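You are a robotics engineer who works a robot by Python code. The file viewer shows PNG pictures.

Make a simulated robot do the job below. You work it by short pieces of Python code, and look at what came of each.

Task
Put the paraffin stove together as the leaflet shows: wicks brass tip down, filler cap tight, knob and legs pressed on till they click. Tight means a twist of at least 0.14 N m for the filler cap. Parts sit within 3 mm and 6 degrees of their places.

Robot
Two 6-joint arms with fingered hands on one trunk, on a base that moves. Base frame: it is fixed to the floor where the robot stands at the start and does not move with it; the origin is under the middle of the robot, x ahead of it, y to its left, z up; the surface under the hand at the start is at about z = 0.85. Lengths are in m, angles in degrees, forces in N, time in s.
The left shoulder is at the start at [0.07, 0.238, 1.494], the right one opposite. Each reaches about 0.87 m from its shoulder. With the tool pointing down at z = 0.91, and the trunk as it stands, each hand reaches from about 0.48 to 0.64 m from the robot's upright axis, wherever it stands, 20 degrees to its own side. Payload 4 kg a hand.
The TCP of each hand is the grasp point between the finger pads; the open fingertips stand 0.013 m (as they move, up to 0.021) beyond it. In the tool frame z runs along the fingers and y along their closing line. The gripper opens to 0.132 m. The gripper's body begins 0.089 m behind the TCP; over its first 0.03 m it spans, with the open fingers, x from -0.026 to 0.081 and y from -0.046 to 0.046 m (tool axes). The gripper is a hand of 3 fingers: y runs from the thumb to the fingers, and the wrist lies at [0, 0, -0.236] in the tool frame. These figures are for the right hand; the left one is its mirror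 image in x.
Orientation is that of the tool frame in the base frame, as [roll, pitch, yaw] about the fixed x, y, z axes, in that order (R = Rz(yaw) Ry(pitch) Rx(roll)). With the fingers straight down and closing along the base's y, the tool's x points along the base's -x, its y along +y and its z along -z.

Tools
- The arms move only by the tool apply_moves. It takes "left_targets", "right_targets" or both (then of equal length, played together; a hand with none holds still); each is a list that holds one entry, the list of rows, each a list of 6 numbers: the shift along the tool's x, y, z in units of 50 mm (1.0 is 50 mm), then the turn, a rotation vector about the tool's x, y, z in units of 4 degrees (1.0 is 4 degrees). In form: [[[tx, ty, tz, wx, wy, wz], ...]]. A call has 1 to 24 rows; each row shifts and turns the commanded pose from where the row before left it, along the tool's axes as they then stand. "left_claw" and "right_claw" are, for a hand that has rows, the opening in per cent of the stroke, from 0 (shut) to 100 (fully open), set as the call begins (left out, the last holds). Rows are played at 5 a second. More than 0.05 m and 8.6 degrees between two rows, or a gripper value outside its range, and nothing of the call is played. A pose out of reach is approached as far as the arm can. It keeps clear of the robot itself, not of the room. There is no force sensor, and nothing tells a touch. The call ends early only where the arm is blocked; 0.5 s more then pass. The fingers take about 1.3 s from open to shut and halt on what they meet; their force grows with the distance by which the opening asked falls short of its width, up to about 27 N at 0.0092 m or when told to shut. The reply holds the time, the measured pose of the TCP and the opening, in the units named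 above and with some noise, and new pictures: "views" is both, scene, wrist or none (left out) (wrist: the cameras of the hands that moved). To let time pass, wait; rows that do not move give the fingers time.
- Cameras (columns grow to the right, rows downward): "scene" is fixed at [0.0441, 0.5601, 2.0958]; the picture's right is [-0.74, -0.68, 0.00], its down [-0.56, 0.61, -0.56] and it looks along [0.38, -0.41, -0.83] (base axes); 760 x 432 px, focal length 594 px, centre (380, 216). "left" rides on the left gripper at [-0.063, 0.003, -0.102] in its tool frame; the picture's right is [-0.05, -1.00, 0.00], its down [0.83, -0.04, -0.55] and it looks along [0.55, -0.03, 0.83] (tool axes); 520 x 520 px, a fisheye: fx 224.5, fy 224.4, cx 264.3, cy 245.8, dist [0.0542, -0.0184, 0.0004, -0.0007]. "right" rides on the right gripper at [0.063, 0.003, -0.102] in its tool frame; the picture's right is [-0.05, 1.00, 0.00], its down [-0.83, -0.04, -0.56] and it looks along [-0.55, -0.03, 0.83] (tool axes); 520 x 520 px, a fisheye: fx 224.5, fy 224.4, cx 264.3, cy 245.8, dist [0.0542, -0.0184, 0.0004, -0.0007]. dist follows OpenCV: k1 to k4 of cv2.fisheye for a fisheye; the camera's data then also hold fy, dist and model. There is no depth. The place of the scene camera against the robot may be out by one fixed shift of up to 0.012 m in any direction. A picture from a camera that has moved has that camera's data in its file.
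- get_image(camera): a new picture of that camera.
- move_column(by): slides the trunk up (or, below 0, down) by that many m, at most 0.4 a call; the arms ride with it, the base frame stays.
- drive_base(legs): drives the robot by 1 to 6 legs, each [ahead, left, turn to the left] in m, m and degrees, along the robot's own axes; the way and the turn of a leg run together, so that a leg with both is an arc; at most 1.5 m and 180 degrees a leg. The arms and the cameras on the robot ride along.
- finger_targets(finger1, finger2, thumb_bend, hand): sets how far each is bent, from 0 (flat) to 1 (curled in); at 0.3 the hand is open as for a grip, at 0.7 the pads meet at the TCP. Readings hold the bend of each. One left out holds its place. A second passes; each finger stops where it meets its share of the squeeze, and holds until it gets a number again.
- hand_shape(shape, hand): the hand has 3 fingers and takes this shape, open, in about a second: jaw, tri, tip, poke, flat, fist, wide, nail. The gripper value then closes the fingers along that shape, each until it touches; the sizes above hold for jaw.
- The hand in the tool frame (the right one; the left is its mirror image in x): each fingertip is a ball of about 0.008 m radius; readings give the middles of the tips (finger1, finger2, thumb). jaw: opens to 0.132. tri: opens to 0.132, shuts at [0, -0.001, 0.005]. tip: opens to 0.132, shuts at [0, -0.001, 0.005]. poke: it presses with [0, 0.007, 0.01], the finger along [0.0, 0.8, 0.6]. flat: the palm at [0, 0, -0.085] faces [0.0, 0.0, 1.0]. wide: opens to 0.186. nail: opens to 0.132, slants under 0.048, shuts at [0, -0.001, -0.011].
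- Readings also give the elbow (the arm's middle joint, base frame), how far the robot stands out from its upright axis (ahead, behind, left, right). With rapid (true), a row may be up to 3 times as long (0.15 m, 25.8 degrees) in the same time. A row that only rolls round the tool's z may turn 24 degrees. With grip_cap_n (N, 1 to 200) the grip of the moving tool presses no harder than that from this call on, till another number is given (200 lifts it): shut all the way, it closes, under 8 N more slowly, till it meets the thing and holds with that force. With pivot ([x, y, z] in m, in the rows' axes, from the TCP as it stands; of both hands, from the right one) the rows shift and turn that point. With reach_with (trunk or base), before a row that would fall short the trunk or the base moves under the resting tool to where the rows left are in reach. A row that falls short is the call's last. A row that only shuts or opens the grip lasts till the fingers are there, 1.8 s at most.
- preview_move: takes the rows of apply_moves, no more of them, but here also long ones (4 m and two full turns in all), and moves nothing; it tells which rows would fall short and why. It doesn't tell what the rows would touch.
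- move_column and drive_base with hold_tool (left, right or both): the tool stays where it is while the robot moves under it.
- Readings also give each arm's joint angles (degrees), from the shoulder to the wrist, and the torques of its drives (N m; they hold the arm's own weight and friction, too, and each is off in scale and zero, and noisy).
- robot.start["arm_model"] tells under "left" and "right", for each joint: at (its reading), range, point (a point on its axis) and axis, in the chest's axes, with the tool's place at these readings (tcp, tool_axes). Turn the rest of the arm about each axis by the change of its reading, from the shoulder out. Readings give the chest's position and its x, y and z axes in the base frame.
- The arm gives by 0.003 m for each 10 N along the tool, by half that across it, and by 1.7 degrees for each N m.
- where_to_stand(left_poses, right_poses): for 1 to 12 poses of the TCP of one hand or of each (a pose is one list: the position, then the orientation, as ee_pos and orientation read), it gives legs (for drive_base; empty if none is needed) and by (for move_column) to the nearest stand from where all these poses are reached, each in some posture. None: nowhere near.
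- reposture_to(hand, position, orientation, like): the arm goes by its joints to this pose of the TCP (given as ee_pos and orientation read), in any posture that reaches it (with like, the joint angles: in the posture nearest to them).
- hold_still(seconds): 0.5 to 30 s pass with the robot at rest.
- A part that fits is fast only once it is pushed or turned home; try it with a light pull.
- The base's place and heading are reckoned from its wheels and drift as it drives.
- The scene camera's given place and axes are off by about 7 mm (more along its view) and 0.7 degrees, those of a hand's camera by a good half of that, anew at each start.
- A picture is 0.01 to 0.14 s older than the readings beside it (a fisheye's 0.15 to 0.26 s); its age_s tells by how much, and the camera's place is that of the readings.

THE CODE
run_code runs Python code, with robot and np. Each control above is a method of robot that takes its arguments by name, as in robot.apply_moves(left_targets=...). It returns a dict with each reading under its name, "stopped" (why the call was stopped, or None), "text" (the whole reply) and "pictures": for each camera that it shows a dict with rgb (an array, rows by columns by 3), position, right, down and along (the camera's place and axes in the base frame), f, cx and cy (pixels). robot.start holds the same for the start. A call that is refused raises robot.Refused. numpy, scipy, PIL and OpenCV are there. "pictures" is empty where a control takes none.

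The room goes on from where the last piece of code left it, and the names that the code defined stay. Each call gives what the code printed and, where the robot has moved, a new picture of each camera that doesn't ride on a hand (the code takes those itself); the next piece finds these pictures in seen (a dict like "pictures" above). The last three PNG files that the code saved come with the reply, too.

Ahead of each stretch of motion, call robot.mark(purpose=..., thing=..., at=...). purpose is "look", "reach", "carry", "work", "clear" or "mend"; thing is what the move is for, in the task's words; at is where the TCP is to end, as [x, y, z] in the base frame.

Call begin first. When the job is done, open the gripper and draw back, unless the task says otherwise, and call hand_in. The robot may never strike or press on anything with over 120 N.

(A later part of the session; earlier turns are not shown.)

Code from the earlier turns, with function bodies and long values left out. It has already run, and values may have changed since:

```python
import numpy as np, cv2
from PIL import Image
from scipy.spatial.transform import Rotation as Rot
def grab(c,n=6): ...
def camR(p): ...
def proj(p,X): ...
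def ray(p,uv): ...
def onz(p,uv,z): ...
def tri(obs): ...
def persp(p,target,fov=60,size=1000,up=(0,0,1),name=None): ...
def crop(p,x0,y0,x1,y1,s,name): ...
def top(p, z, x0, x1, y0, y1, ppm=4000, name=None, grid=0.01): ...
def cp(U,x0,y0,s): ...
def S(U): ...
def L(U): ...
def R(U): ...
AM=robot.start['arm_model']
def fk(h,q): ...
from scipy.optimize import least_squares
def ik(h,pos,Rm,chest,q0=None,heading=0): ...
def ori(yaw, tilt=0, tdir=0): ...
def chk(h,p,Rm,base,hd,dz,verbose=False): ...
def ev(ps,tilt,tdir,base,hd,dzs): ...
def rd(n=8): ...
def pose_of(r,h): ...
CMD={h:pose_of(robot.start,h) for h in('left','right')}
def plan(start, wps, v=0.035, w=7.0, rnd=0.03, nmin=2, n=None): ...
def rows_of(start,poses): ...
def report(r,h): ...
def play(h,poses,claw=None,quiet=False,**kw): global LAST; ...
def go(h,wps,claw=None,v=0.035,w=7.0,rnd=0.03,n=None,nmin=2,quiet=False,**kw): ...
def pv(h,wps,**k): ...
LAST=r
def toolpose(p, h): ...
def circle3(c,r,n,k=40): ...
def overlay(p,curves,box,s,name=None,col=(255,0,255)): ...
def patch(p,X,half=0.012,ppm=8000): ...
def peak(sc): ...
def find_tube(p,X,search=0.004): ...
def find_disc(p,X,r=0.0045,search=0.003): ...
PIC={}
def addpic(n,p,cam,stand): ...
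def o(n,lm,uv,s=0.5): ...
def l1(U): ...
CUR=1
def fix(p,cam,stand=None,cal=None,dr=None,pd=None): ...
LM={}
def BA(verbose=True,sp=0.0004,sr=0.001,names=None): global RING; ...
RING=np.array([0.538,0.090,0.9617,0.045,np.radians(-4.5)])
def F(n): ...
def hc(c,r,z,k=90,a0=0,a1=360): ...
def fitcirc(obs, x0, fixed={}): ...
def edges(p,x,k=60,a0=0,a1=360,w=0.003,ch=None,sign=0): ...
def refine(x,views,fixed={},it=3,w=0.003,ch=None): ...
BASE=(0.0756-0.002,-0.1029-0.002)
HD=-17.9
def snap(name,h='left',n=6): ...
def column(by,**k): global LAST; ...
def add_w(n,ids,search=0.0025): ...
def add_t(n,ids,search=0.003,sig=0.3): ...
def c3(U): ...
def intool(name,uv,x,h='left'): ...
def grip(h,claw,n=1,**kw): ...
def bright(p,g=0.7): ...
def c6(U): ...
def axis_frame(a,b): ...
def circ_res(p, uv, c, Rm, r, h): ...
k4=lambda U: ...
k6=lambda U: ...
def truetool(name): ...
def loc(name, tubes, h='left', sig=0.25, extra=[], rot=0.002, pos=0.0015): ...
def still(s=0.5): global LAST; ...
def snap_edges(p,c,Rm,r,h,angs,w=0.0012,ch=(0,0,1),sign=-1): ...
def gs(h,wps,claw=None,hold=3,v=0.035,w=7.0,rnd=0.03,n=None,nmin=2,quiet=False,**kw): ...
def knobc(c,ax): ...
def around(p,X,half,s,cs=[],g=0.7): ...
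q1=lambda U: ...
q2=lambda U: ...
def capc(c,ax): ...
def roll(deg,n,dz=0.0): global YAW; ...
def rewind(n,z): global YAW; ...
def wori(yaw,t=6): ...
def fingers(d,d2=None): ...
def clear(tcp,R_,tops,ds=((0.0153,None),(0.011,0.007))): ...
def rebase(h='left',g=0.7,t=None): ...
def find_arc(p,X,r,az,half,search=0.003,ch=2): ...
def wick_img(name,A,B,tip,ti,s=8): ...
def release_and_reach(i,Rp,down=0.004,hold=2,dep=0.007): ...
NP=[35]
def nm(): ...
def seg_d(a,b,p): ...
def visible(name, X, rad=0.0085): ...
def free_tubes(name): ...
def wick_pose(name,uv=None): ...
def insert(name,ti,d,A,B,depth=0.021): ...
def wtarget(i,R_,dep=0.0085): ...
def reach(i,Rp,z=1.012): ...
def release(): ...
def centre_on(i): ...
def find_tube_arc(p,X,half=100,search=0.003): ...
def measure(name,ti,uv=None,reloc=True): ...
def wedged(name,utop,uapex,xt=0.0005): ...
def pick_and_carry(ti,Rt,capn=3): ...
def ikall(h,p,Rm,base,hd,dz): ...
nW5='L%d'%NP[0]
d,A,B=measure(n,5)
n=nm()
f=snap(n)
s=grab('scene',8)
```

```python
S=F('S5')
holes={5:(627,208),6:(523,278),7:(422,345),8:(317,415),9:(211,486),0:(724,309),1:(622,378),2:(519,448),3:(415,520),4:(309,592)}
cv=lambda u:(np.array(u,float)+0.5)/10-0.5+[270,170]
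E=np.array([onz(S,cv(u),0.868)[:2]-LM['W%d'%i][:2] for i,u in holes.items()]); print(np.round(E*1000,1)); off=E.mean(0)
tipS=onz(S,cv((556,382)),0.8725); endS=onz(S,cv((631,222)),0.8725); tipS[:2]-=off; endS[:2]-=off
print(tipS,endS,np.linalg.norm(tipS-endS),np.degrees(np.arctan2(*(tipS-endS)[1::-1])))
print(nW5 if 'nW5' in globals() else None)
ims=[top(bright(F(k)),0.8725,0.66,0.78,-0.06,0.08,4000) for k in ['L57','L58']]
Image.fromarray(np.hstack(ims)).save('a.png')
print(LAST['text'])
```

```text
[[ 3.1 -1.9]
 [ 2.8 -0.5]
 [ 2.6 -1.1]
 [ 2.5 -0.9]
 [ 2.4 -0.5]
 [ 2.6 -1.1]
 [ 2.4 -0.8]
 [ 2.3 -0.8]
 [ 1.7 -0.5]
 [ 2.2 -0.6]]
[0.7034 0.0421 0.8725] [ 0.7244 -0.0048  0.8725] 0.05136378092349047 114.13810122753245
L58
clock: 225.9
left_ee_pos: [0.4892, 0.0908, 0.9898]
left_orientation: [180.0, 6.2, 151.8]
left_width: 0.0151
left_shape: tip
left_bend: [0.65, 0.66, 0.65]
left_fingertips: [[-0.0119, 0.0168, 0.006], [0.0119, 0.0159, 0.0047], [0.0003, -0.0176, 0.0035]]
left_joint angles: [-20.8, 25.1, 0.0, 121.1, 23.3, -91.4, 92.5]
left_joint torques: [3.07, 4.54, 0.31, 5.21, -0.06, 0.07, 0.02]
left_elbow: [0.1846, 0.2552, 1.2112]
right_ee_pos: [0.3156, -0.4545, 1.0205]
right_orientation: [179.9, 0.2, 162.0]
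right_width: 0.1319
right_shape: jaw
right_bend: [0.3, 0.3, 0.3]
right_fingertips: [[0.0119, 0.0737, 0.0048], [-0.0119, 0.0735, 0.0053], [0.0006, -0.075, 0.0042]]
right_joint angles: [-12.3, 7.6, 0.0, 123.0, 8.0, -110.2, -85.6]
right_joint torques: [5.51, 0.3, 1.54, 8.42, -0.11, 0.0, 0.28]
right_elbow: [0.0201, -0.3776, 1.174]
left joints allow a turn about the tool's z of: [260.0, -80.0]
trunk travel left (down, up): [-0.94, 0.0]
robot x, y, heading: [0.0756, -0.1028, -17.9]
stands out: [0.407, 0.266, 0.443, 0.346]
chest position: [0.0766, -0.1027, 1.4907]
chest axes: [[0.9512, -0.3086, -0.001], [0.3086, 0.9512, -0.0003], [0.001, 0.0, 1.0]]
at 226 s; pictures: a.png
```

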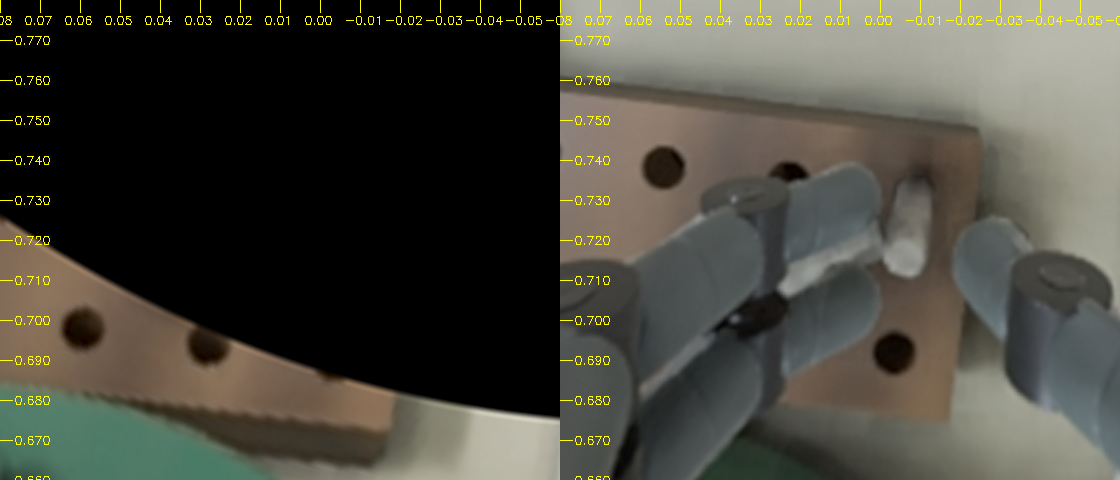

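```python
u=(tipS-endS); u/=np.linalg.norm(u); G=endS+0.016*u; G[2]=0.882; print(G,u)
for z in (0.882,0.92,1.0,1.05):
    print(z,chk('left',np.r_[G[:2]+0.02*u[:2],z],ori(120),BASE,HD,0))
for psi in (-30,-36,-40,-45,-50):
    Rl=ori(180+psi,90,psi)
    print(psi,np.round(Rl[:,0],2),[(np.round(q),np.round(el,2)) for q,el in ikall('left',LM['T4']+[0,0,0.024]-Rl@[0,0,0.0075],Rl,BASE,HD,0)])
print(np.array(AM['left']['range']))
print(np.degrees(np.arctan2(*(LM['T4']-RING[:3])[1::-1])))
S0_=F('S5'); crop(S0_,310,10,500,210,5,'b.png')
```

```text
[0.7179 0.0098 0.882 ] [-0.4089  0.9126  0.    ]
0.882 (np.float64(13.203451118798895), array([ 35.9007,   8.0076,   0.    ,  33.2035,   6.949 , -69.6731,  40.7324]), array([0.4285, 0.0778, 1.2558]))
0.92 (np.float64(28.460994695739814), array([ 31.133 ,   8.7236,   0.    ,  48.461 ,   7.6083, -80.1399,  42.0244]), array([0.4099, 0.088 , 1.2396]))
1.0 (np.float64(19.00098825699729), array([ 28.6287,  10.2307,   0.    ,  66.8925,   9.0538, -95.999 ,  43.8792]), array([0.401 , 0.0997, 1.2327]))
1.05 (np.float64(10.591508391179616), array([  29.5156,   11.1444,    0.    ,   74.4716,   10.035 , -104.4085,   44.8435]), array([0.4059, 0.1033, 1.2363]))
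-30 [ 0.  0. -1.] [(array([-37.,  22.,   0.,  78.,   2.,  51., 106.]), array([0.1 , 0.26, 1.24]))]
-36 [-0.  0. -1.] [(array([-36.,  24.,   0.,  75.,  -4.,  54., 112.]), array([0.12, 0.27, 1.24]))]
-40 [ 0.  0. -1.] [(array([-34.,  26.,   0.,  73.,  -7.,  57., 116.]), array([0.13, 0.28, 1.24]))]
-45 [ 0.  0. -1.] [(array([-32.,  28.,   0.,  71., -12.,  60., 120.]), array([0.14, 0.28, 1.24]))]
-50 [ 0.  0. -1.] [(array([-30.,  29.,   0.,  67., -16.,  64., 123.]), array([0.15, 0.29, 1.24])), (array([-30.,  29.,   0.,  67., 164., -64., -57.]), array([0.15, 0.29, 1.24]))]
[[ -66.  170.]
 [ -23.  147.]
 [   0.    0.]
 [   2.  144.]
 [-164.  164.]
 [-115.  115.]
 [-172.  172.]]
140.15578975345917
at 226 s; pictures: b.png
```

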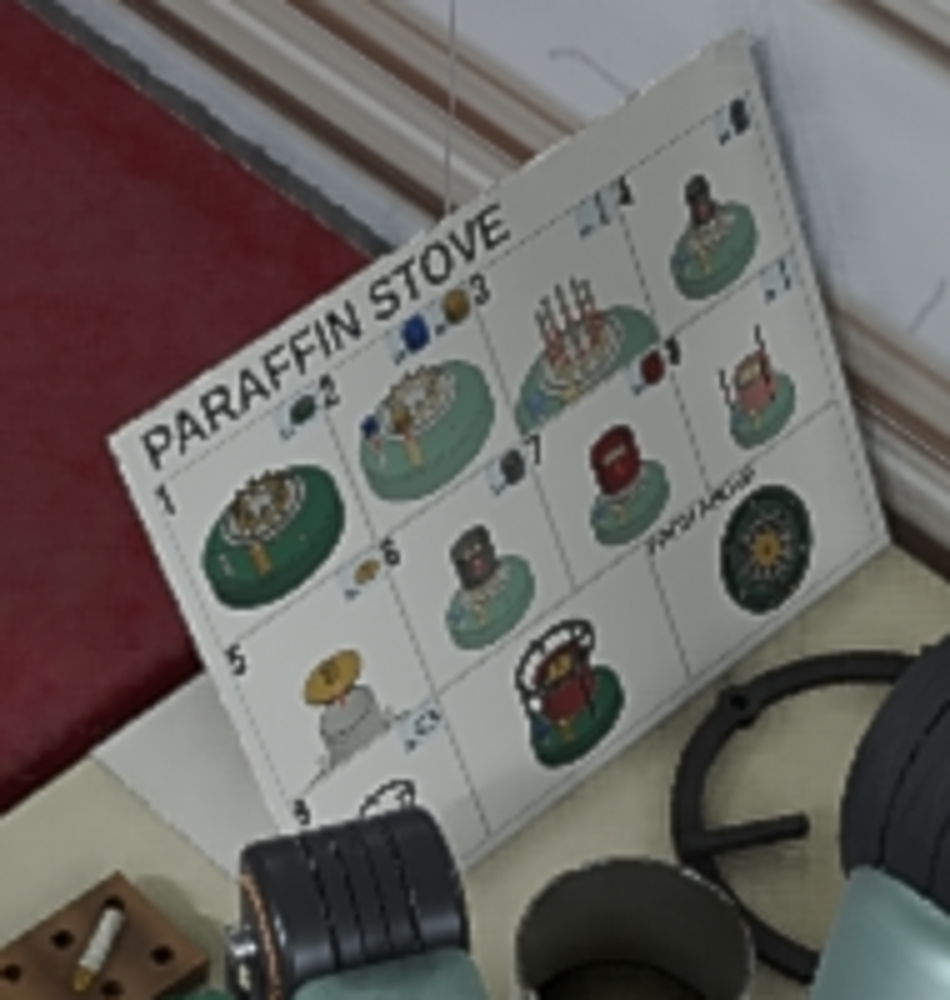

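```python
Rw=ori(119)
print(chk('left',G,Rw,BASE,HD,0))
p0=CMD['left'][0].copy(); Rc0=CMD['left'][1]
hov=G+0.022*u+[0,0,0.028]
wp=[(p0+[0,0,0.028],Rc0),(np.array([0.665,0.06,1.005]),ori(128)),(hov+[-0.004,0.004,0.04],Rw),(hov,Rw)]
pv('left',wp+[(G,Rw)],v=0.032,rnd=0.022)
```

```text
(np.float64(2.595372896372549), array([ 41.986 ,   6.342 ,   0.    ,  22.5954,   5.2369, -65.0113,  40.4073]), array([0.4494, 0.0614, 1.2786]))
every row is in reach
left fingertips at the last pose, as now bent (base frame): [[0.738, 0.007, 0.877], [0.726, 0.027, 0.877], [0.704, 0.001, 0.878]]
at 226 s; pictures: scene
```

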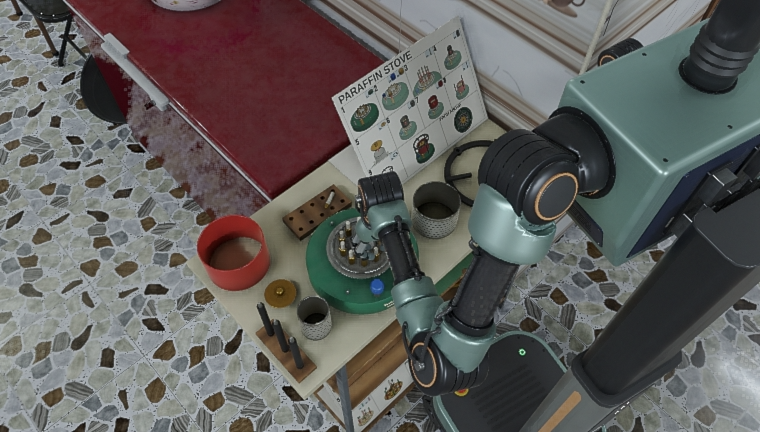

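```python
robot.mark(purpose='mend',thing='fallen wick',at=G.tolist())
r=gs('left',wp,v=0.032,rnd=0.022)
n=nm(); f=snap(n); print(n, r['chest position'], r['left_joint angles'])
Image.fromarray(bright(f)['rgb']).resize((1040,1040),Image.BICUBIC).save('a.png')
top(bright(f),0.8725,0.66,0.78,-0.04,0.08,7000,'b.png')
```

```text
left t 229.3 pos [0.7101 0.0295 0.9099] err mm [ 1.2 -0.4 -0.1] rot [-0.2 -0.1 -0.4] w 0.0157 stop None
L62 tool by cam [0.7099 0.0288 0.9104] err mm [ 1.  -1.1  0.4] rot [-0.08  0.03 -0.33]
L62 [0.0787, -0.1041, 1.4911] [30.7, 8.7, 0.0, 48.3, 7.7, -79.3, 40.8]
at 229 s; pictures: scene, a.png, b.png
```

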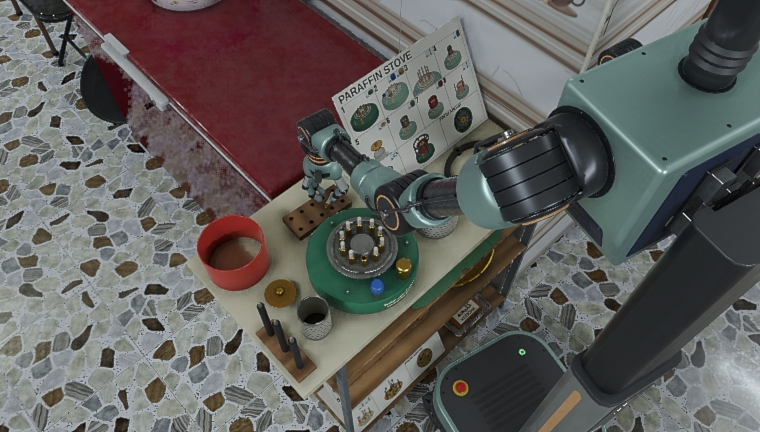

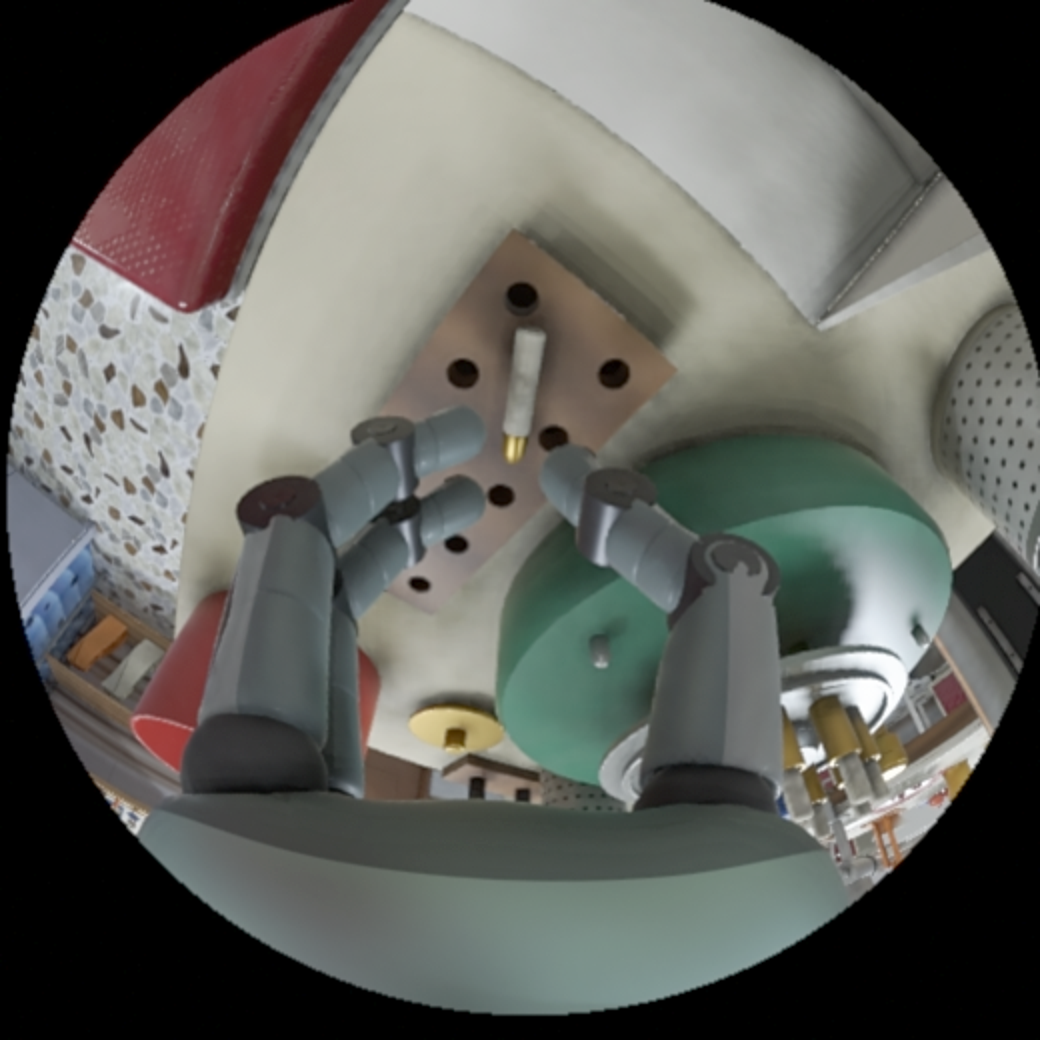

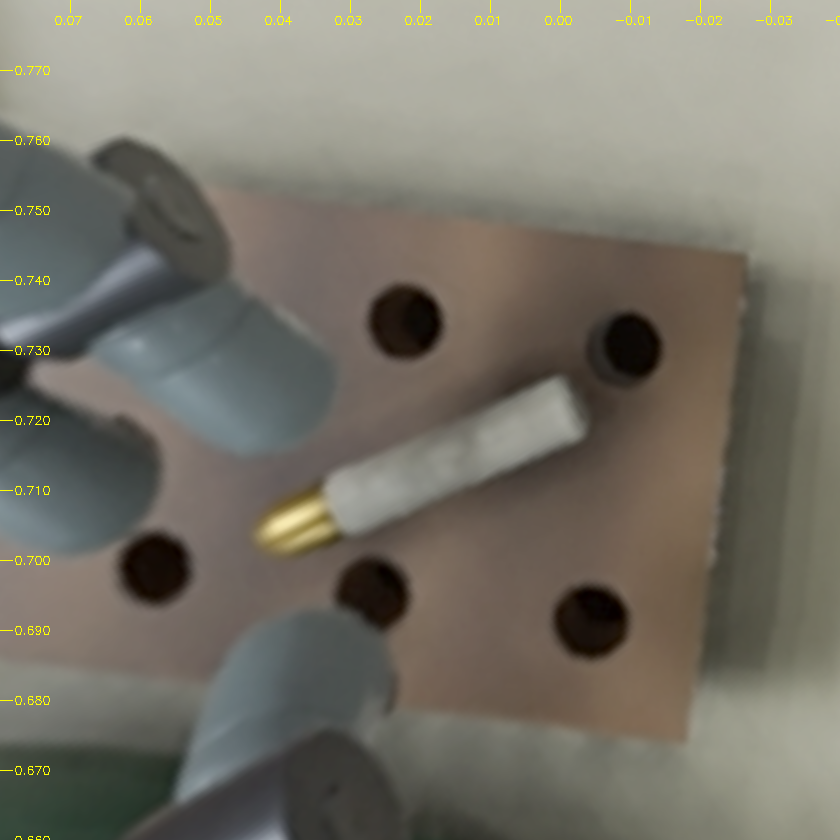

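```python
f=F('L62'); print(f['position'])
C={}
for i in (0,1,2,6):
    x,e=refine(np.r_[LM['W%d'%i][:2]+[0.0003,-0.001],0.0053,0.870],[(f,0,360,1)],fixed={3:0.870},w=0.002); C[i]=x; print(i,x,e,np.round((x[:2]-LM['W%d'%i][:2])*1000,1))
print(np.linalg.norm(C[0][:2]-C[2][:2])/2,np.linalg.norm(C[1][:2]-C[6][:2]), np.linalg.norm(LM['W0'][:2]-LM['W4'][:2])/4,np.mean([np.linalg.norm(LM['W%d'%i][:2]-LM['W%d'%(i+5)][:2]) for i in range(5)]))
# two views of the same holes
for k in ['L58']:
    g=F(k)
    for i in (0,7):
        x,e=refine(np.r_[LM['W%d'%i][:2],0.0053,0.870],[(g,0,360,1)],fixed={3:0.870},w=0.002); print(k,i,x,e,np.round((x[:2]-LM['W%d'%i][:2])*1000,1),g['position'])
# corners of the holder
Image.fromarray(np.hstack([top(bright(f),z,0.66,0.76,-0.04,0.02,9000) for z in (0.85,0.87)])).save('a.png')
```

```text
[ 0.7394 -0.0303  1.0154]
0 [ 0.6904 -0.0039  0.0055  0.87  ] 0.08 [-0.4 -0.4]
1 [0.6946 0.0277 0.0052 0.87  ] 0.38 [-0.1 -0.6]
2 [0.6981 0.0594 0.0053 0.87  ] 0.11 [-0.6 -0.6]
6 [0.7339 0.023  0.0055 0.87  ] 0.08 [-0.3 -0.3]
0.031923281957622035 0.03956767758901057 0.03198218187283287 0.03979316977831275
L58 0 [ 0.6902 -0.0033  0.0054  0.87  ] 0.09 [-0.5  0.2] [ 0.7778 -0.015   1.0072]
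L58 7 [0.7374 0.0555 0.0055 0.87  ] 0.06 [-0.7  0.2] [ 0.7778 -0.015   1.0072]
at 229 s; pictures: a.png
```

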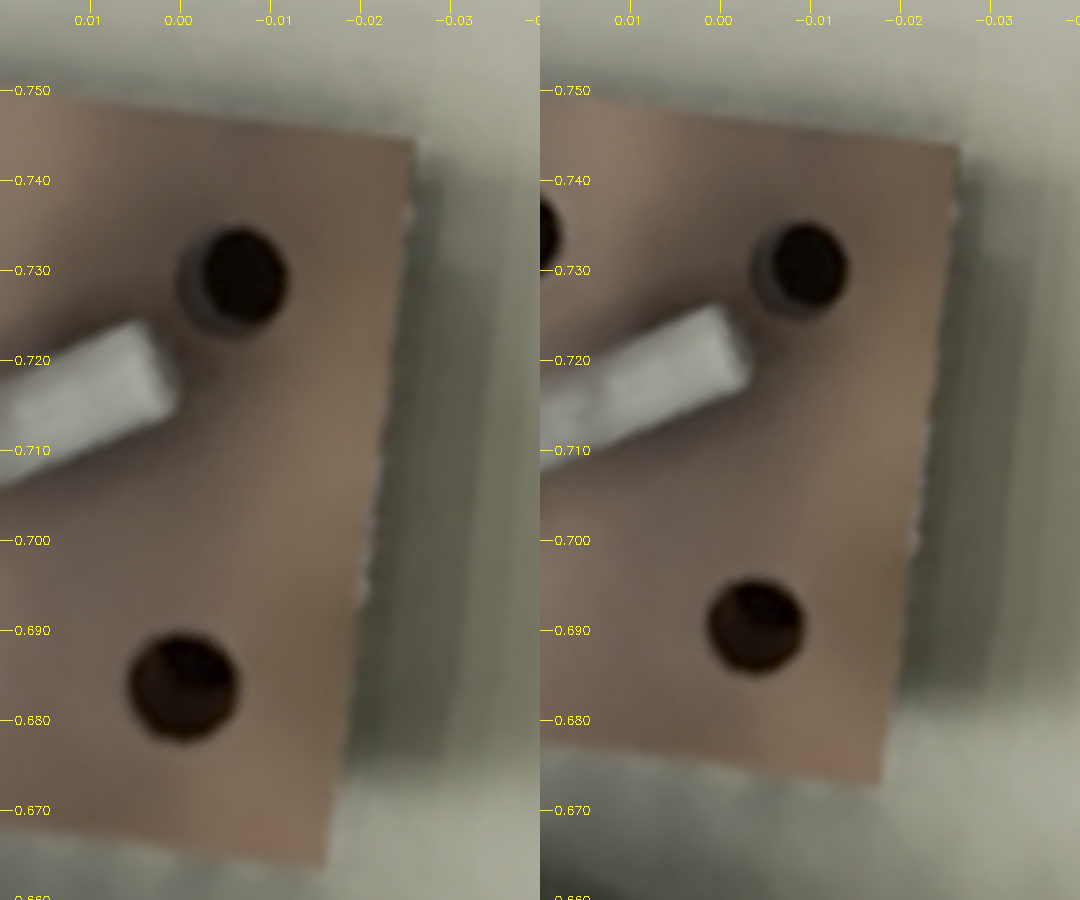

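```python
wE=np.array([0.7223,-0.0025,0.8745]); wT=np.array([0.7039,0.0424,0.8745]); u=(wT-wE)/np.linalg.norm(wT-wE)
Rw=ori(113.5); G=wE+0.0165*u; G[2]=0.8833
rebase(g=0.8,t=truetool('L62')[0])
r=gs('left',[(G+[0,0,0.010],Rw),(G,Rw)],claw=15,v=0.012,rnd=0.005)
n=nm(); f=snap(n); print(n,truetool(n)[0]-G, r['chest position'], r['left_joint angles'],r['left_fingertips'],r['left_joint torques'])
Image.fromarray(around(f,wE+0.02*u,70,7)).save('a.png')
top(bright(f),0.8745,0.68,0.76,-0.02,0.06,10000,'b.png')
```

```text
left t 231.0 pos [0.7154 0.0118 0.8829] err mm [-0.6 -1.  -0.4] rot [-0.1 -0.3  0.2] w 0.0201 stop None
L63 tool by cam [0.7157 0.0123 0.8853] err mm [-0.4 -0.5  2. ] rot [-0.1  -0.09  0.12]
L63 [-0.0004 -0.0005  0.002 ] [0.0791, -0.1053, 1.4949] [37.7, 6.7, 0.0, 31.3, 5.8, -69.0, 35.5] [[-0.0117, 0.0165, 0.0048], [0.0116, 0.0169, 0.0048], [0.0, -0.019, 0.0038]] [13.96, 1.57, 0.02, 4.02, -0.13, 0.3, 0.0]
at 231 s; pictures: scene, a.png, b.png
```

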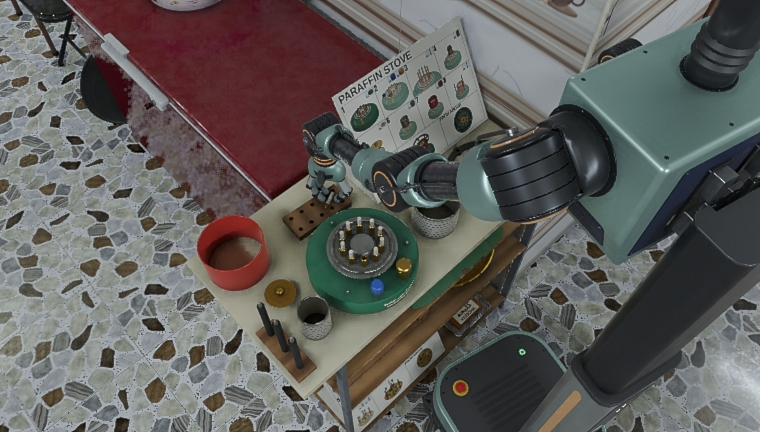

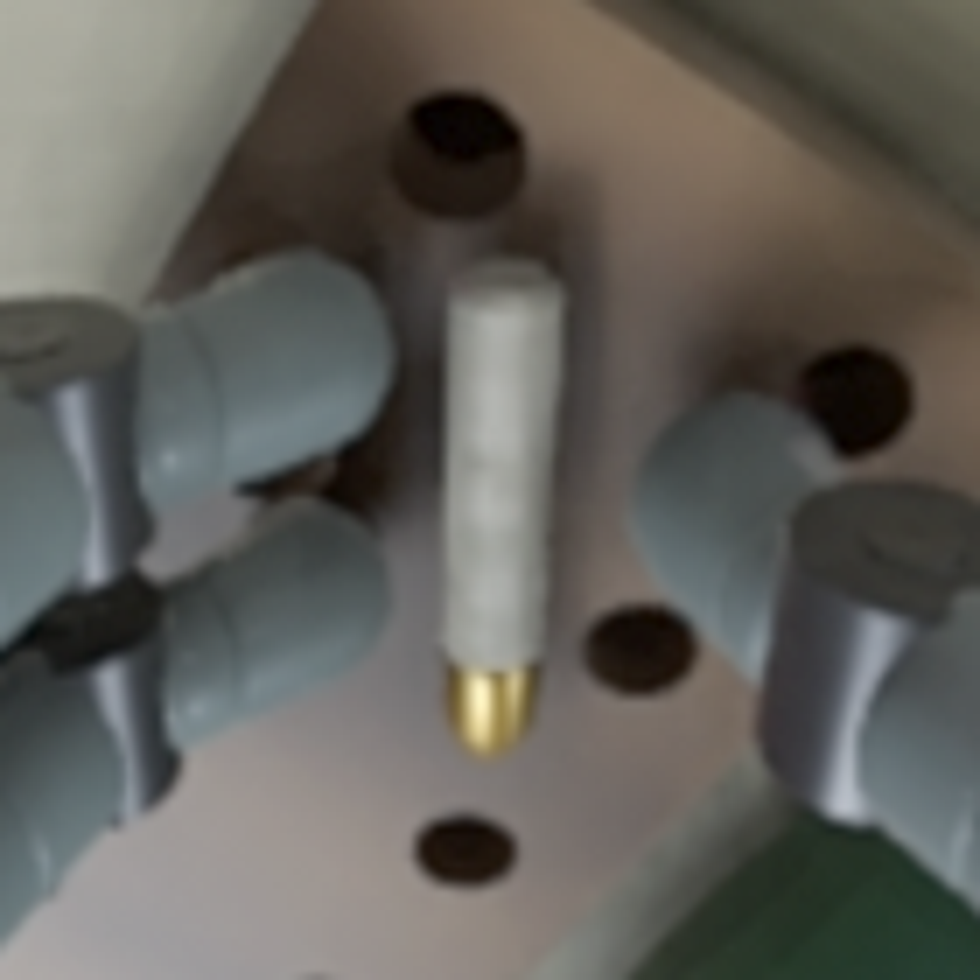

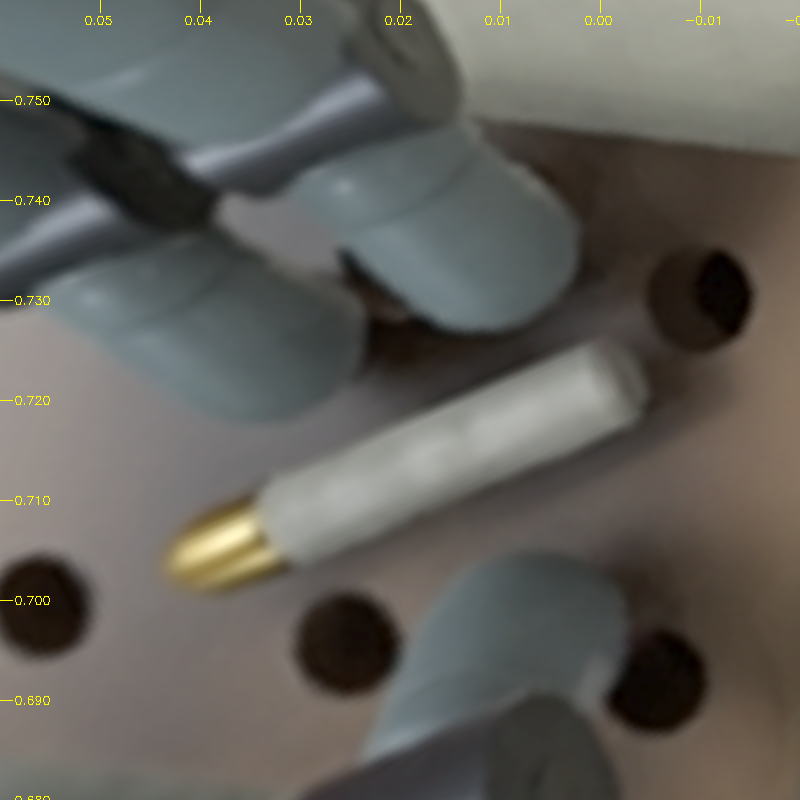

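```python
f=F('L63'); ob=[]
HOLE={0:C[0][:2],1:C[1][:2],2:C[2][:2]}
x,e=refine(np.r_[LM['W5'][:2],0.0053,0.870],[(F('L62'),0,360,1)],fixed={3:0.870},w=0.0015); HOLE[5]=x[:2]; print(x,e)
ex=[]
for i,a0,a1 in ((0,100,400),(1,-100,200),(2,0,360),(5,0,360)):
    x,e=refine(np.r_[HOLE[i],0.0054,0.870],[(f,a0,a1,1)],fixed={3:0.870},w=0.0015); print(i,x,e,np.round((x[:2]-HOLE[i])*1000,1)); ex.append((np.r_[HOLE[i],0.870],proj(f,np.r_[x[:2],0.870])))
loc('L63',[],extra=ex); print(truetool('L63')[0])
r=still() if False else None
print([robot.get_image(camera='left')['pictures']['left']['position'].round(4) for i in range(4)])
```

```text
[ 0.7299 -0.0087  0.0055  0.87  ] 0.18
0 [ 0.6899 -0.0038  0.0055  0.87  ] 0.15 [-0.4  0.2]
1 [0.6938 0.0282 0.0055 0.87  ] 0.08 [-0.8  0.5]
2 [0.6978 0.0601 0.0054 0.87  ] 0.1 [-0.3  0.7]
5 [ 0.7298 -0.0084  0.0056  0.87  ] 0.08 [-0.1  0.3]
L63 pose fix mm [ 0.   0.1 -1. ] deg [ 0.    0.   -0.04] res px [0.12 0.5  0.19 0.18]
[0.7157 0.0124 0.8843]
[array([ 0.7436, -0.0438,  0.9878]), array([ 0.7436, -0.0438,  0.9878]), array([ 0.7436, -0.0438,  0.9878]), array([ 0.7436, -0.0438,  0.9878])]
at 231 s; pictures: none, as the robot has not moved
```

```python
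p1=CMD['left'][0]+[0,0,-0.0016]+Rw@[0.0003,0.001,0]
play('left',[(p1,Rw)],quiet=True)
r=grip('left',0,quiet=True,grip_cap_n=3); print(r['left_fingertips'],r['clock'],r['left_ee_pos'])
if r['left_fingertips'][0][1]-r['left_fingertips'][2][1]>0.0245:
    r=grip('left',0,n=2,quiet=True); print(r['left_fingertips'],r['clock'])
n=nm(); f=snap(n); im1=around(f,wE+0.02*u,60,6); print(n)
r=play('left',[(p1+[0,0,z]+0.4*z*u,Rw) for z in (0.001,0.004,0.009,0.013,0.014,0.014,0.014)]); print(r['left_fingertips'])
n=nm(); f=snap(n); t,R_=truetool(n); im2=around(f,t+R_@[0.004,0,0.008],60,6)
Image.fromarray(np.hstack([im1,im2])).save('a.png')
```

```text
[[-0.0119, 0.0091, 0.0051], [0.0124, 0.0098, 0.0042], [0.0002, -0.0111, 0.004]] 233.2 [0.7154, 0.0124, 0.8848]
L64 tool by cam [0.717  0.0136 0.8855] err mm [0.2 0.2 3.8] rot [-0.21 -0.11  0.19]
L64
left t 234.9 pos [0.7156 0.0191 0.8955] err mm [ 0.9  0.5 -0.2] rot [-0.1 -0.   0.2] w 0.0028 stop None
[[-0.0119, 0.0091, 0.0051], [0.0124, 0.0098, 0.0042], [0.0002, -0.0111, 0.004]]
L65 tool by cam [0.7153 0.0178 0.8971] err mm [ 0.6 -0.8  1.4] rot [-0.13 -0.18  0.26]
at 235 s; pictures: scene, a.png
```

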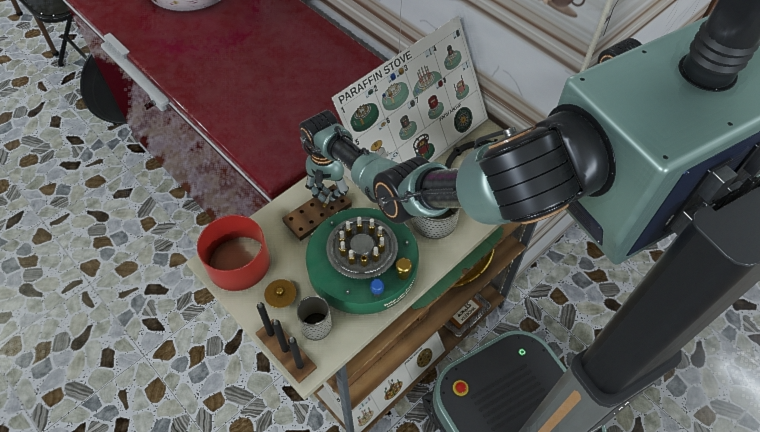

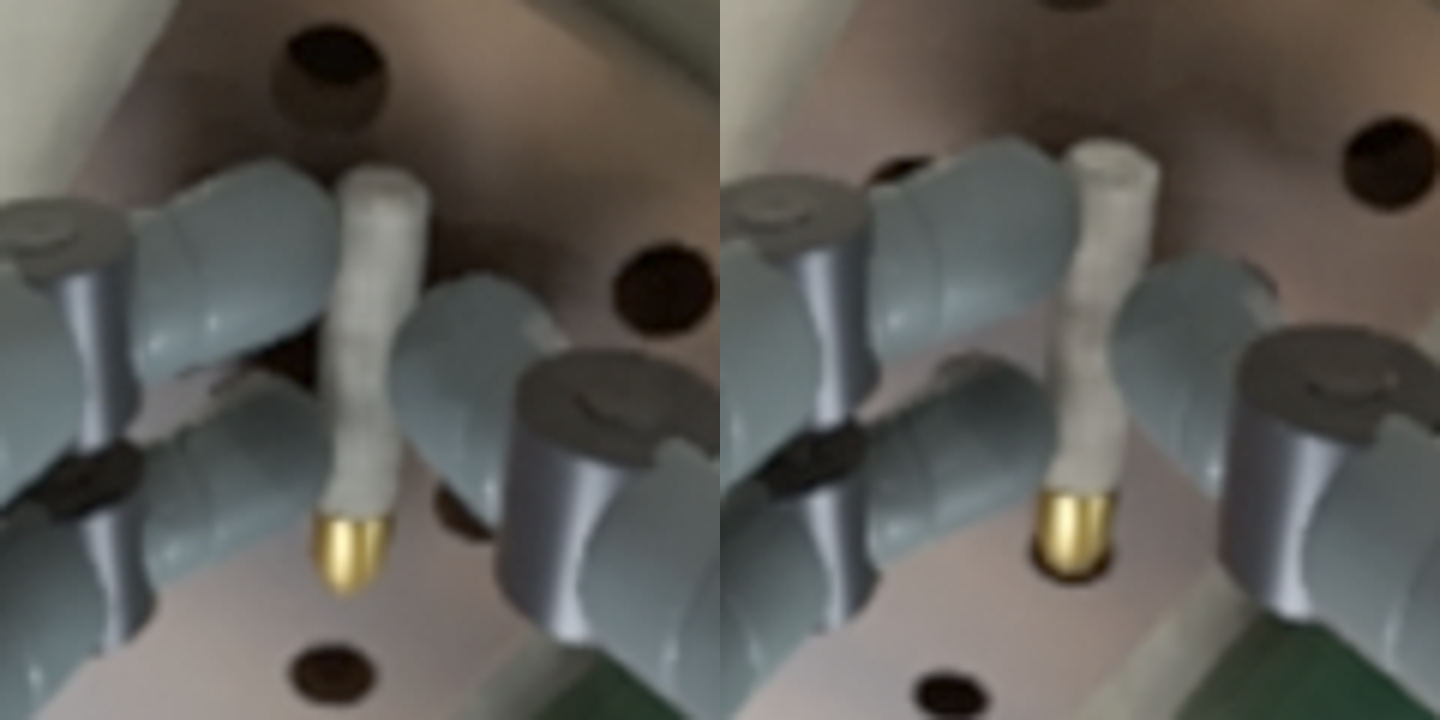

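```python
f=F('L65'); t,R_=truetool('L65'); u0=np.round(proj(f,t+R_@[0.004,0,0.008])).astype(int)-60
def inz(name,uv,z,h='left'):
    p=F(name); t,R_=truetool(name); o_=R_.T@(p['position']-t); d=ray(p,np.array(uv,float))@R_; return o_+d*((z-o_[2])/d[2])
for nme,px in (('end',(1113-720,168)),('collar',(1077-720,492)),('tip',(1073-720,572))):
    uv=(np.array(px)+0.5)/6-0.5+u0
    print(nme,[np.round(inz('L65',uv,z)*1000,1) for z in (0.005,0.007,0.009)])
psi=-40; Rl=ori(180+psi,90,psi)
chest=np.array([BASE[0]+0.002,BASE[1],1.492])
def fkb(h,q,chest=None,hd=None):
    chest=np.array(LAST['chest position']) if chest is None else chest; hd=HD if hd is None else hd
    Z=Rot.from_euler('z',hd,degrees=True).as_matrix(); a,b,c=fk(h,q); return Z@a+chest,Z@b,c@Z.T+chest
Pa=np.array([0.68,0.075,0.985]); Ra=ori(122,8,-18)
qa,e,_=ik('left',Pa,Ra,chest,q0=LAST['left_joint angles'],heading=HD)
Pb=np.r_[LM['T4'][:2],1.04]-Rl@[0,0,0.007]
qb,e2,_=ik('left',Pb,Rl,chest,q0=[-34,26,0,73,-7,57,116],heading=HD); print(qa.round(),e,qb.round(),e2)
for s in np.linspace(0,1,11):
    p,R_,c=fkb('left',qa+(qb-qa)*s); print(round(s,1),p.round(3),R_[:,2].round(2),'wrist',c[5].round(3),'cam',(p+R_@[-0.08,0,-0.1]).round(3))
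```

```text
end [array([-18. ,  -2.1,   5. ]), array([-17.1,  -2.1,   7. ]), array([-16.3,  -2.1,   9. ])]
collar [array([18.1,  0.1,  5. ]), array([19.6,  0.1,  7. ]), array([21.2,  0.2,  9. ])]
tip [array([29. ,  0.2,  5. ]), array([30.7,  0.3,  7. ]), array([32.4,  0.3,  9. ])]
[ 14.  18.   0.  83.  18. -90.  48.] 6.114595831327877e-14 [-43.  33.   0.  89.   2.  48. 112.] 2.324675849454472e-13
0.0 [0.683 0.077 0.987] [ 0.13 -0.04 -0.99] wrist [0.651 0.087 1.221] cam [0.711 0.014 1.095]
0.1 [0.694 0.097 0.961] [ 0.29 -0.03 -0.96] wrist [0.626 0.105 1.187] cam [0.712 0.038 1.073]
0.2 [0.701 0.117 0.943] [ 0.44 -0.02 -0.9 ] wrist [0.597 0.123 1.156] cam [0.706 0.061 1.059]
0.3 [0.702 0.133 0.935] [ 0.57 -0.04 -0.82] wrist [0.567 0.141 1.128] cam [0.692 0.082 1.052]
0.4 [0.697 0.144 0.934] [ 0.69 -0.07 -0.72] wrist [0.534 0.16  1.105] cam [0.671 0.101 1.052]
0.5 [0.685 0.149 0.94 ] [ 0.78 -0.12 -0.61] wrist [0.5   0.179 1.085] cam [0.642 0.116 1.056]
0.6 [0.664 0.149 0.952] [ 0.85 -0.2  -0.49] wrist [0.465 0.198 1.068] cam [0.607 0.13  1.065]
0.7 [0.636 0.144 0.968] [ 0.88 -0.31 -0.37] wrist [0.428 0.217 1.056] cam [0.566 0.142 1.076]
0.8 [0.598 0.137 0.989] [ 0.87 -0.42 -0.25] wrist [0.392 0.236 1.048] cam [0.521 0.154 1.09 ]
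0.9 [0.553 0.128 1.014] [ 0.84 -0.53 -0.12] wrist [0.355 0.254 1.043] cam [0.473 0.168 1.105]
1.0 [0.5   0.12  1.042] [ 0.77 -0.64  0.  ] wrist [0.319 0.272 1.042] cam [0.424 0.185 1.122]
at 235 s; pictures: none, as the robot has not moved
```

```python
from scipy.interpolate import PchipInterpolator
TIPT=np.array([0.0315,0.0003,0.0075]); ENDT=np.array([-0.017,-0.0021,0.007])
hovT=np.r_[LM['T4'][:2],LM['T4'][2]+0.034]-Rl@TIPT; print(hovT)
way=[(CMD['left'][0],CMD['left'][1]),(np.array([0.70,0.055,0.94]),ori(117,4,-18)),(np.array([0.685,0.10,1.03]),ori(125,30,-12)),(np.array([0.60,0.12,1.06]),ori(136,68,-25)),(hovT+[0.0,0.0,0.02],Rl),(hovT,Rl)]
qs=[];q=np.array(LAST['left_joint angles'])
for k,(p,R_) in enumerate(way):
    if k==3: q=np.array([-20,25,0,90,5,10,85.])
    q,e,_=ik('left',p,R_,chest,q0=q,heading=HD); qs.append(q); print(q.round(1),round(e,2))
```

```text
[0.4969 0.1185 1.0278]
[ 36.9   7.4   0.   34.7   6.3 -72.1  35. ] 0.0
[ 23.   12.8   0.   64.   12.2 -83.8  39.3] 0.0
[ -2.5  28.7   0.  103.1  22.6 -69.8  59.9] 0.0
[-40.6  44.8   0.  111.1 112.2   8.6  -1.6] 0.0
[-44.7  34.3   0.   91.2   4.3  47.5 110.9] 0.0
[-41.4  31.4   0.   85.9  -0.2  49.9 113.2] 0.0
at 235 s; pictures: none, as the robot has not moved
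```

```python
def ik3(h,p,q567,q0):
    def f(x): return (fkb(h,[x[0],x[1],0,x[2],*q567],chest)[0]-p)*1000
    s=least_squares(f,q0); return np.array([s.x[0],s.x[1],0,s.x[2],*q567])
qs[2]=ik3('left',np.array([0.69,0.095,1.01]),[15,-68,56],[0,25,95])
qs[3]=ik3('left',np.array([0.615,0.12,1.055]),[10,-8,85],[-30,35,100])
qs[4]=ik3('left',hovT+[0.02,0.0,0.018],[3,40,108],[-40,35,90])
qs=np.array(qs); print(qs.round(1))
L=[0]
for a,b in zip(qs[:-1],qs[1:]):
    pa,Ra,_=fkb('left',a,chest); pb,Rb,_=fkb('left',b,chest); L.append(L[-1]+max(np.linalg.norm(pb-pa)/0.025,np.degrees(Rot.from_matrix(Rb@Ra.T).magnitude())/5.5,np.abs(b-a).max()/9))
sp=PchipInterpolator(L,qs); N=24; uu=np.arange(1,N+1)/N; a_=0.12; vm=1/(1-a_); ee=np.where(uu<a_,vm*uu*uu/(2*a_),np.where(uu>1-a_,1-vm*(1-uu)**2/(2*a_),vm*(uu-a_/2)))
ps=[fkb('left',sp(x*L[-1]),chest)[:2] for x in ee]; print(L)
rw=np.array(rows_of(CMD['left'],ps))
for (p,R_),x,r_ in zip(ps,ee,rw): print(p.round(3),R_[:,2].round(2),'tip',(p+R_@TIPT).round(3),'cam',(p+R_@[-0.08,0,-0.1]).round(3),sp(x*L[-1]).round()[[4,5,6]],round(np.linalg.norm(r_[:3])*50),round(np.linalg.norm(r_[3:])*4,1))
print(robot.preview_move(left_targets=[rw.tolist()])['text'])
```

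```text
[[ 36.9   7.4   0.   34.7   6.3 -72.1  35. ]
 [ 23.   12.8   0.   64.   12.2 -83.8  39.3]
 [ -1.6  23.4   0.   99.9  15.  -68.   56. ]
 [-37.5  52.    0.  110.6  10.   -8.   85. ]
 [-44.5  39.9   0.   94.1   3.   40.  108. ]
 [-41.4  31.4   0.   85.9  -0.2  49.9 113.2]]
[0, np.float64(3.2530034960358956), np.float64(8.261465407441065), np.float64(14.928132074107733), np.float64(22.028405080747902), np.float64(23.8787227507943)]
[0.714 0.02  0.899] [-0. -0. -1.] tip [0.702 0.049 0.891] cam [ 0.746 -0.053  0.999] [  7. -73.  35.] 4 0.3
[0.711 0.026 0.908] [-0.   -0.01 -1.  ] tip [0.699 0.055 0.9  ] cam [ 0.745 -0.046  1.008] [  8. -77.  36.] 11 0.8
[0.706 0.036 0.922] [ 0.01 -0.02 -1.  ] tip [0.693 0.065 0.914] cam [ 0.74  -0.034  1.024] [ 10. -81.  37.] 18 1.3
[0.701 0.05  0.936] [ 0.05 -0.02 -1.  ] tip [0.687 0.078 0.927] cam [ 0.732 -0.019  1.039] [ 12. -84.  39.] 20 2.6
[0.701 0.064 0.95 ] [ 0.13 -0.02 -0.99] tip [0.687 0.092 0.94 ] cam [ 0.725 -0.005  1.056] [ 13. -83.  41.] 20 4.8
[0.704 0.072 0.971] [ 0.25 -0.03 -0.97] tip [0.691 0.099 0.959] cam [0.717 0.005 1.08 ] [ 14. -81.  44.] 23 7.0
[0.705 0.077 0.993] [ 0.37 -0.04 -0.93] tip [0.693 0.104 0.98 ] cam [0.705 0.013 1.104] [ 14. -77.  48.] 23 7.5
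[0.699 0.084 1.009] [ 0.46 -0.06 -0.88] tip [0.689 0.11  0.993] cam [0.689 0.022 1.121] [ 15. -72.  53.] 18 6.4
[0.686 0.101 1.008] [ 0.52 -0.05 -0.85] tip [0.676 0.126 0.992] cam [0.671 0.039 1.12 ] [ 15. -67.  57.] 21 3.9
[0.674 0.128 1.006] [ 0.59 -0.04 -0.81] tip [0.665 0.154 0.989] cam [0.651 0.066 1.115] [ 15. -59.  62.] 30 4.4
[0.664 0.152 1.011] [ 0.66 -0.05 -0.75] tip [0.658 0.178 0.993] cam [0.628 0.09  1.117] [ 14. -49.  67.] 26 5.9
[0.654 0.161 1.022] [ 0.72 -0.12 -0.68] tip [0.651 0.187 1.003] cam [0.603 0.104 1.125] [ 13. -37.  72.] 17 7.1
[0.64  0.152 1.034] [ 0.75 -0.23 -0.61] tip [0.641 0.177 1.014] cam [0.577 0.108 1.136] [ 12. -25.  77.] 20 8.0
[0.624 0.134 1.047] [ 0.75 -0.37 -0.55] tip [0.628 0.156 1.024] cam [0.552 0.106 1.149] [ 11. -14.  82.] 28 8.4
[0.611 0.113 1.059] [ 0.75 -0.47 -0.47] tip [0.617 0.133 1.034] cam [0.535 0.103 1.162] [10. -5. 86.] 27 8.2
[0.597 0.101 1.066] [ 0.74 -0.55 -0.4 ] tip [0.605 0.117 1.039] cam [0.52  0.106 1.168] [ 9.  4. 90.] 19 7.4
[0.583 0.098 1.067] [ 0.73 -0.6  -0.33] tip [0.59  0.11  1.038] cam [0.505 0.116 1.168] [ 8. 12. 94.] 15 6.7
[0.567 0.1   1.064] [ 0.72 -0.64 -0.27] tip [0.574 0.11  1.034] cam [0.491 0.129 1.163] [ 7. 19. 98.] 16 6.2
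[0.551 0.106 1.058] [ 0.72 -0.66 -0.21] tip [0.557 0.113 1.027] cam [0.475 0.145 1.155] [  6.  27. 101.] 19 5.8
[0.533 0.113 1.052] [ 0.73 -0.67 -0.16] tip [0.54  0.117 1.02 ] cam [0.459 0.16  1.145] [  4.  34. 105.] 20 5.6
[0.516 0.119 1.045] [ 0.73 -0.68 -0.1 ] tip [0.522 0.119 1.014] cam [0.442 0.174 1.134] [  3.  41. 108.] 19 5.4
[0.505 0.121 1.037] [ 0.75 -0.66 -0.05] tip [0.511 0.118 1.005] cam [0.43  0.181 1.122] [  1.  46. 111.] 14 5.2
[0.499 0.119 1.03 ] [ 0.76 -0.65 -0.01] tip [0.505 0.115 0.999] cam [0.423 0.183 1.111] [  0.  49. 113.] 9 3.4
[0.497 0.118 1.028] [ 0.77 -0.64  0.  ] tip [0.503 0.114 0.996] cam [0.42  0.183 1.108] [ -0.  50. 113.] 3 1.1
left hand would fall short: row 16, 17, 18, 19, 20, 21, 22, 23 (row 16: the arm can't take that pose from this posture; short by 0.013 m and 5.0 degrees; another posture of the arm reaches the last pose; with reach_with the robot looks for a place from which the rows are in reach)
left fingertips at the last pose, as now bent (base frame): [[0.506, 0.123, 1.039], [0.507, 0.123, 1.015], [0.493, 0.108, 1.027]]
at 235 s; pictures: scene
```

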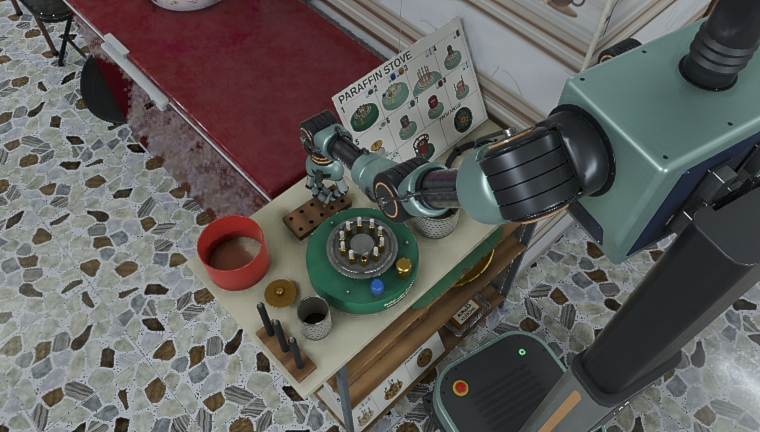

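```python
PA=np.array([0.675,0.10,1.06]); RA=ori(127,46,-22)
qa,e,_=ik('left',PA,RA,chest,q0=[-10,30,0,105,15,-50,65],heading=HD); print(qa.round(),e)
PB=hovT+[0,0,0.022]
qb,e2,_=ik('left',PB,Rl,chest,q0=[-34,26,0,73,-7,57,116],heading=HD); print(qb.round(),e2)
for s in np.linspace(0,1,11):
    p,R_,c=fkb('left',qa+(qb-qa)*s,chest); print(round(s,1),p.round(3),R_[:,2].round(2),'tip',(p+R_@TIPT).round(3),'wrist',c[5].round(3),'elbow',c[3].round(3))
wp=[(np.array([0.703,0.048,0.925]),ori(116,2,-18)),(np.array([0.69,0.085,1.0]),ori(122,22,-20)),(PA,RA)]
pv('left',wp,v=0.03,w=6.5)
```

```text
[-16.  40.   0. 110.  29. -44.  72.] 6.053342365370395e-13
[-45.  35.   0.  92.   5.  47. 111.] 2.49937301250837e-13
0.0 [0.675 0.1   1.06 ] [ 0.67 -0.27 -0.69] tip [0.669 0.12  1.035] wrist [0.517 0.164 1.224] elbow [0.237 0.31  1.25 ]
0.1 [0.676 0.104 1.053] [ 0.72 -0.29 -0.63] tip [0.67  0.122 1.026] wrist [0.505 0.173 1.201] elbow [0.224 0.311 1.25 ]
0.2 [0.672 0.108 1.047] [ 0.77 -0.31 -0.56] tip [0.668 0.124 1.019] wrist [0.491 0.182 1.179] elbow [0.211 0.313 1.251]
0.3 [0.665 0.112 1.043] [ 0.8  -0.34 -0.49] tip [0.662 0.126 1.014] wrist [0.475 0.192 1.158] elbow [0.198 0.314 1.253]
0.4 [0.653 0.115 1.04 ] [ 0.83 -0.37 -0.42] tip [0.652 0.127 1.01 ] wrist [0.457 0.202 1.138] elbow [0.186 0.316 1.256]
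0.5 [0.637 0.117 1.038] [ 0.85 -0.4  -0.34] tip [0.638 0.126 1.007] wrist [0.437 0.213 1.12 ] elbow [0.173 0.318 1.259]
0.6 [0.617 0.118 1.038] [ 0.85 -0.45 -0.27] tip [0.62  0.125 1.006] wrist [0.416 0.224 1.102] elbow [0.16  0.319 1.263]
0.7 [0.593 0.119 1.039] [ 0.85 -0.49 -0.2 ] tip [0.597 0.123 1.007] wrist [0.393 0.235 1.086] elbow [0.147 0.32  1.267]
0.8 [0.565 0.119 1.041] [ 0.83 -0.54 -0.13] tip [0.57  0.12  1.009] wrist [0.369 0.246 1.072] elbow [0.135 0.322 1.272]
0.9 [0.533 0.118 1.045] [ 0.8  -0.59 -0.07] tip [0.538 0.117 1.013] wrist [0.343 0.258 1.06 ] elbow [0.122 0.323 1.278]
1.0 [0.497 0.118 1.05 ] [ 0.77 -0.64  0.  ] tip [0.503 0.114 1.018] wrist [0.316 0.27  1.05 ] elbow [0.11  0.324 1.285]
every row is in reach
left fingertips at the last pose, as now bent (base frame): [[0.688, 0.096, 1.067], [0.68, 0.114, 1.053], [0.67, 0.092, 1.053]]
at 235 s; pictures: scene
```

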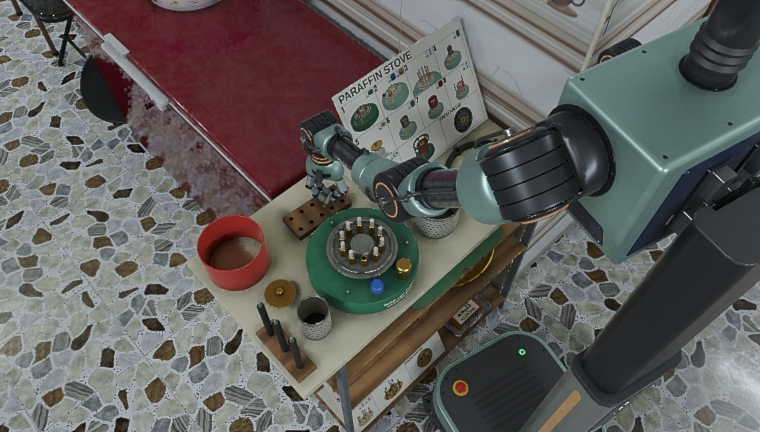

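```python
robot.mark(purpose='carry',thing='fallen wick',at=(hovT-[0,0,0.044]).tolist())
r=go('left',wp,v=0.03,w=6.5); print(r['left_fingertips'],r['left_joint angles'])
assert r['left_width']>0.0012
PB=hovT+[0,0,0.03]
def eul(R_): return Rot.from_matrix(R_).as_euler('xyz',degrees=True).tolist()
Rl2=ori(180+psi,89,psi); print(eul(Rl2))
r=robot.reposture_to(hand='left',position=PB.tolist(),orientation=eul(Rl2),like=qb.tolist()); LAST=r; CMD['left']=(PB.copy(),Rl2)
report(r,'left'); print(r['text'])
n=nm(); f=snap(n); print(n)
Image.fromarray(bright(f)['rgb']).resize((1040,1040),Image.BICUBIC).save('a.png')
```

```text
left t 237.4 pos [0.6734 0.1003 1.0599] err mm [-1.6  0.3 -0.1] rot [-0.2 -0.2  0.3] w 0.0026 stop None
[[-0.0119, 0.0091, 0.0051], [0.0124, 0.0098, 0.0042], [-0.0007, -0.0101, 0.0038]] [-17.7, 40.6, 0.0, 111.5, 28.0, -43.6, 73.4]
[179.99999999999932, 89.00000000000001, 139.99999999999932]
Traceback (most recent call last):
  File "code92", line 7, in <module>
    r=robot.reposture_to(hand='left',position=PB.tolist(),orientation=eul(Rl2),like=qb.tolist()); LAST=r; CMD['left']=(PB.copy(),Rl2)
Refused: it found no way there; nothing moved
at 237 s; pictures: scene
```

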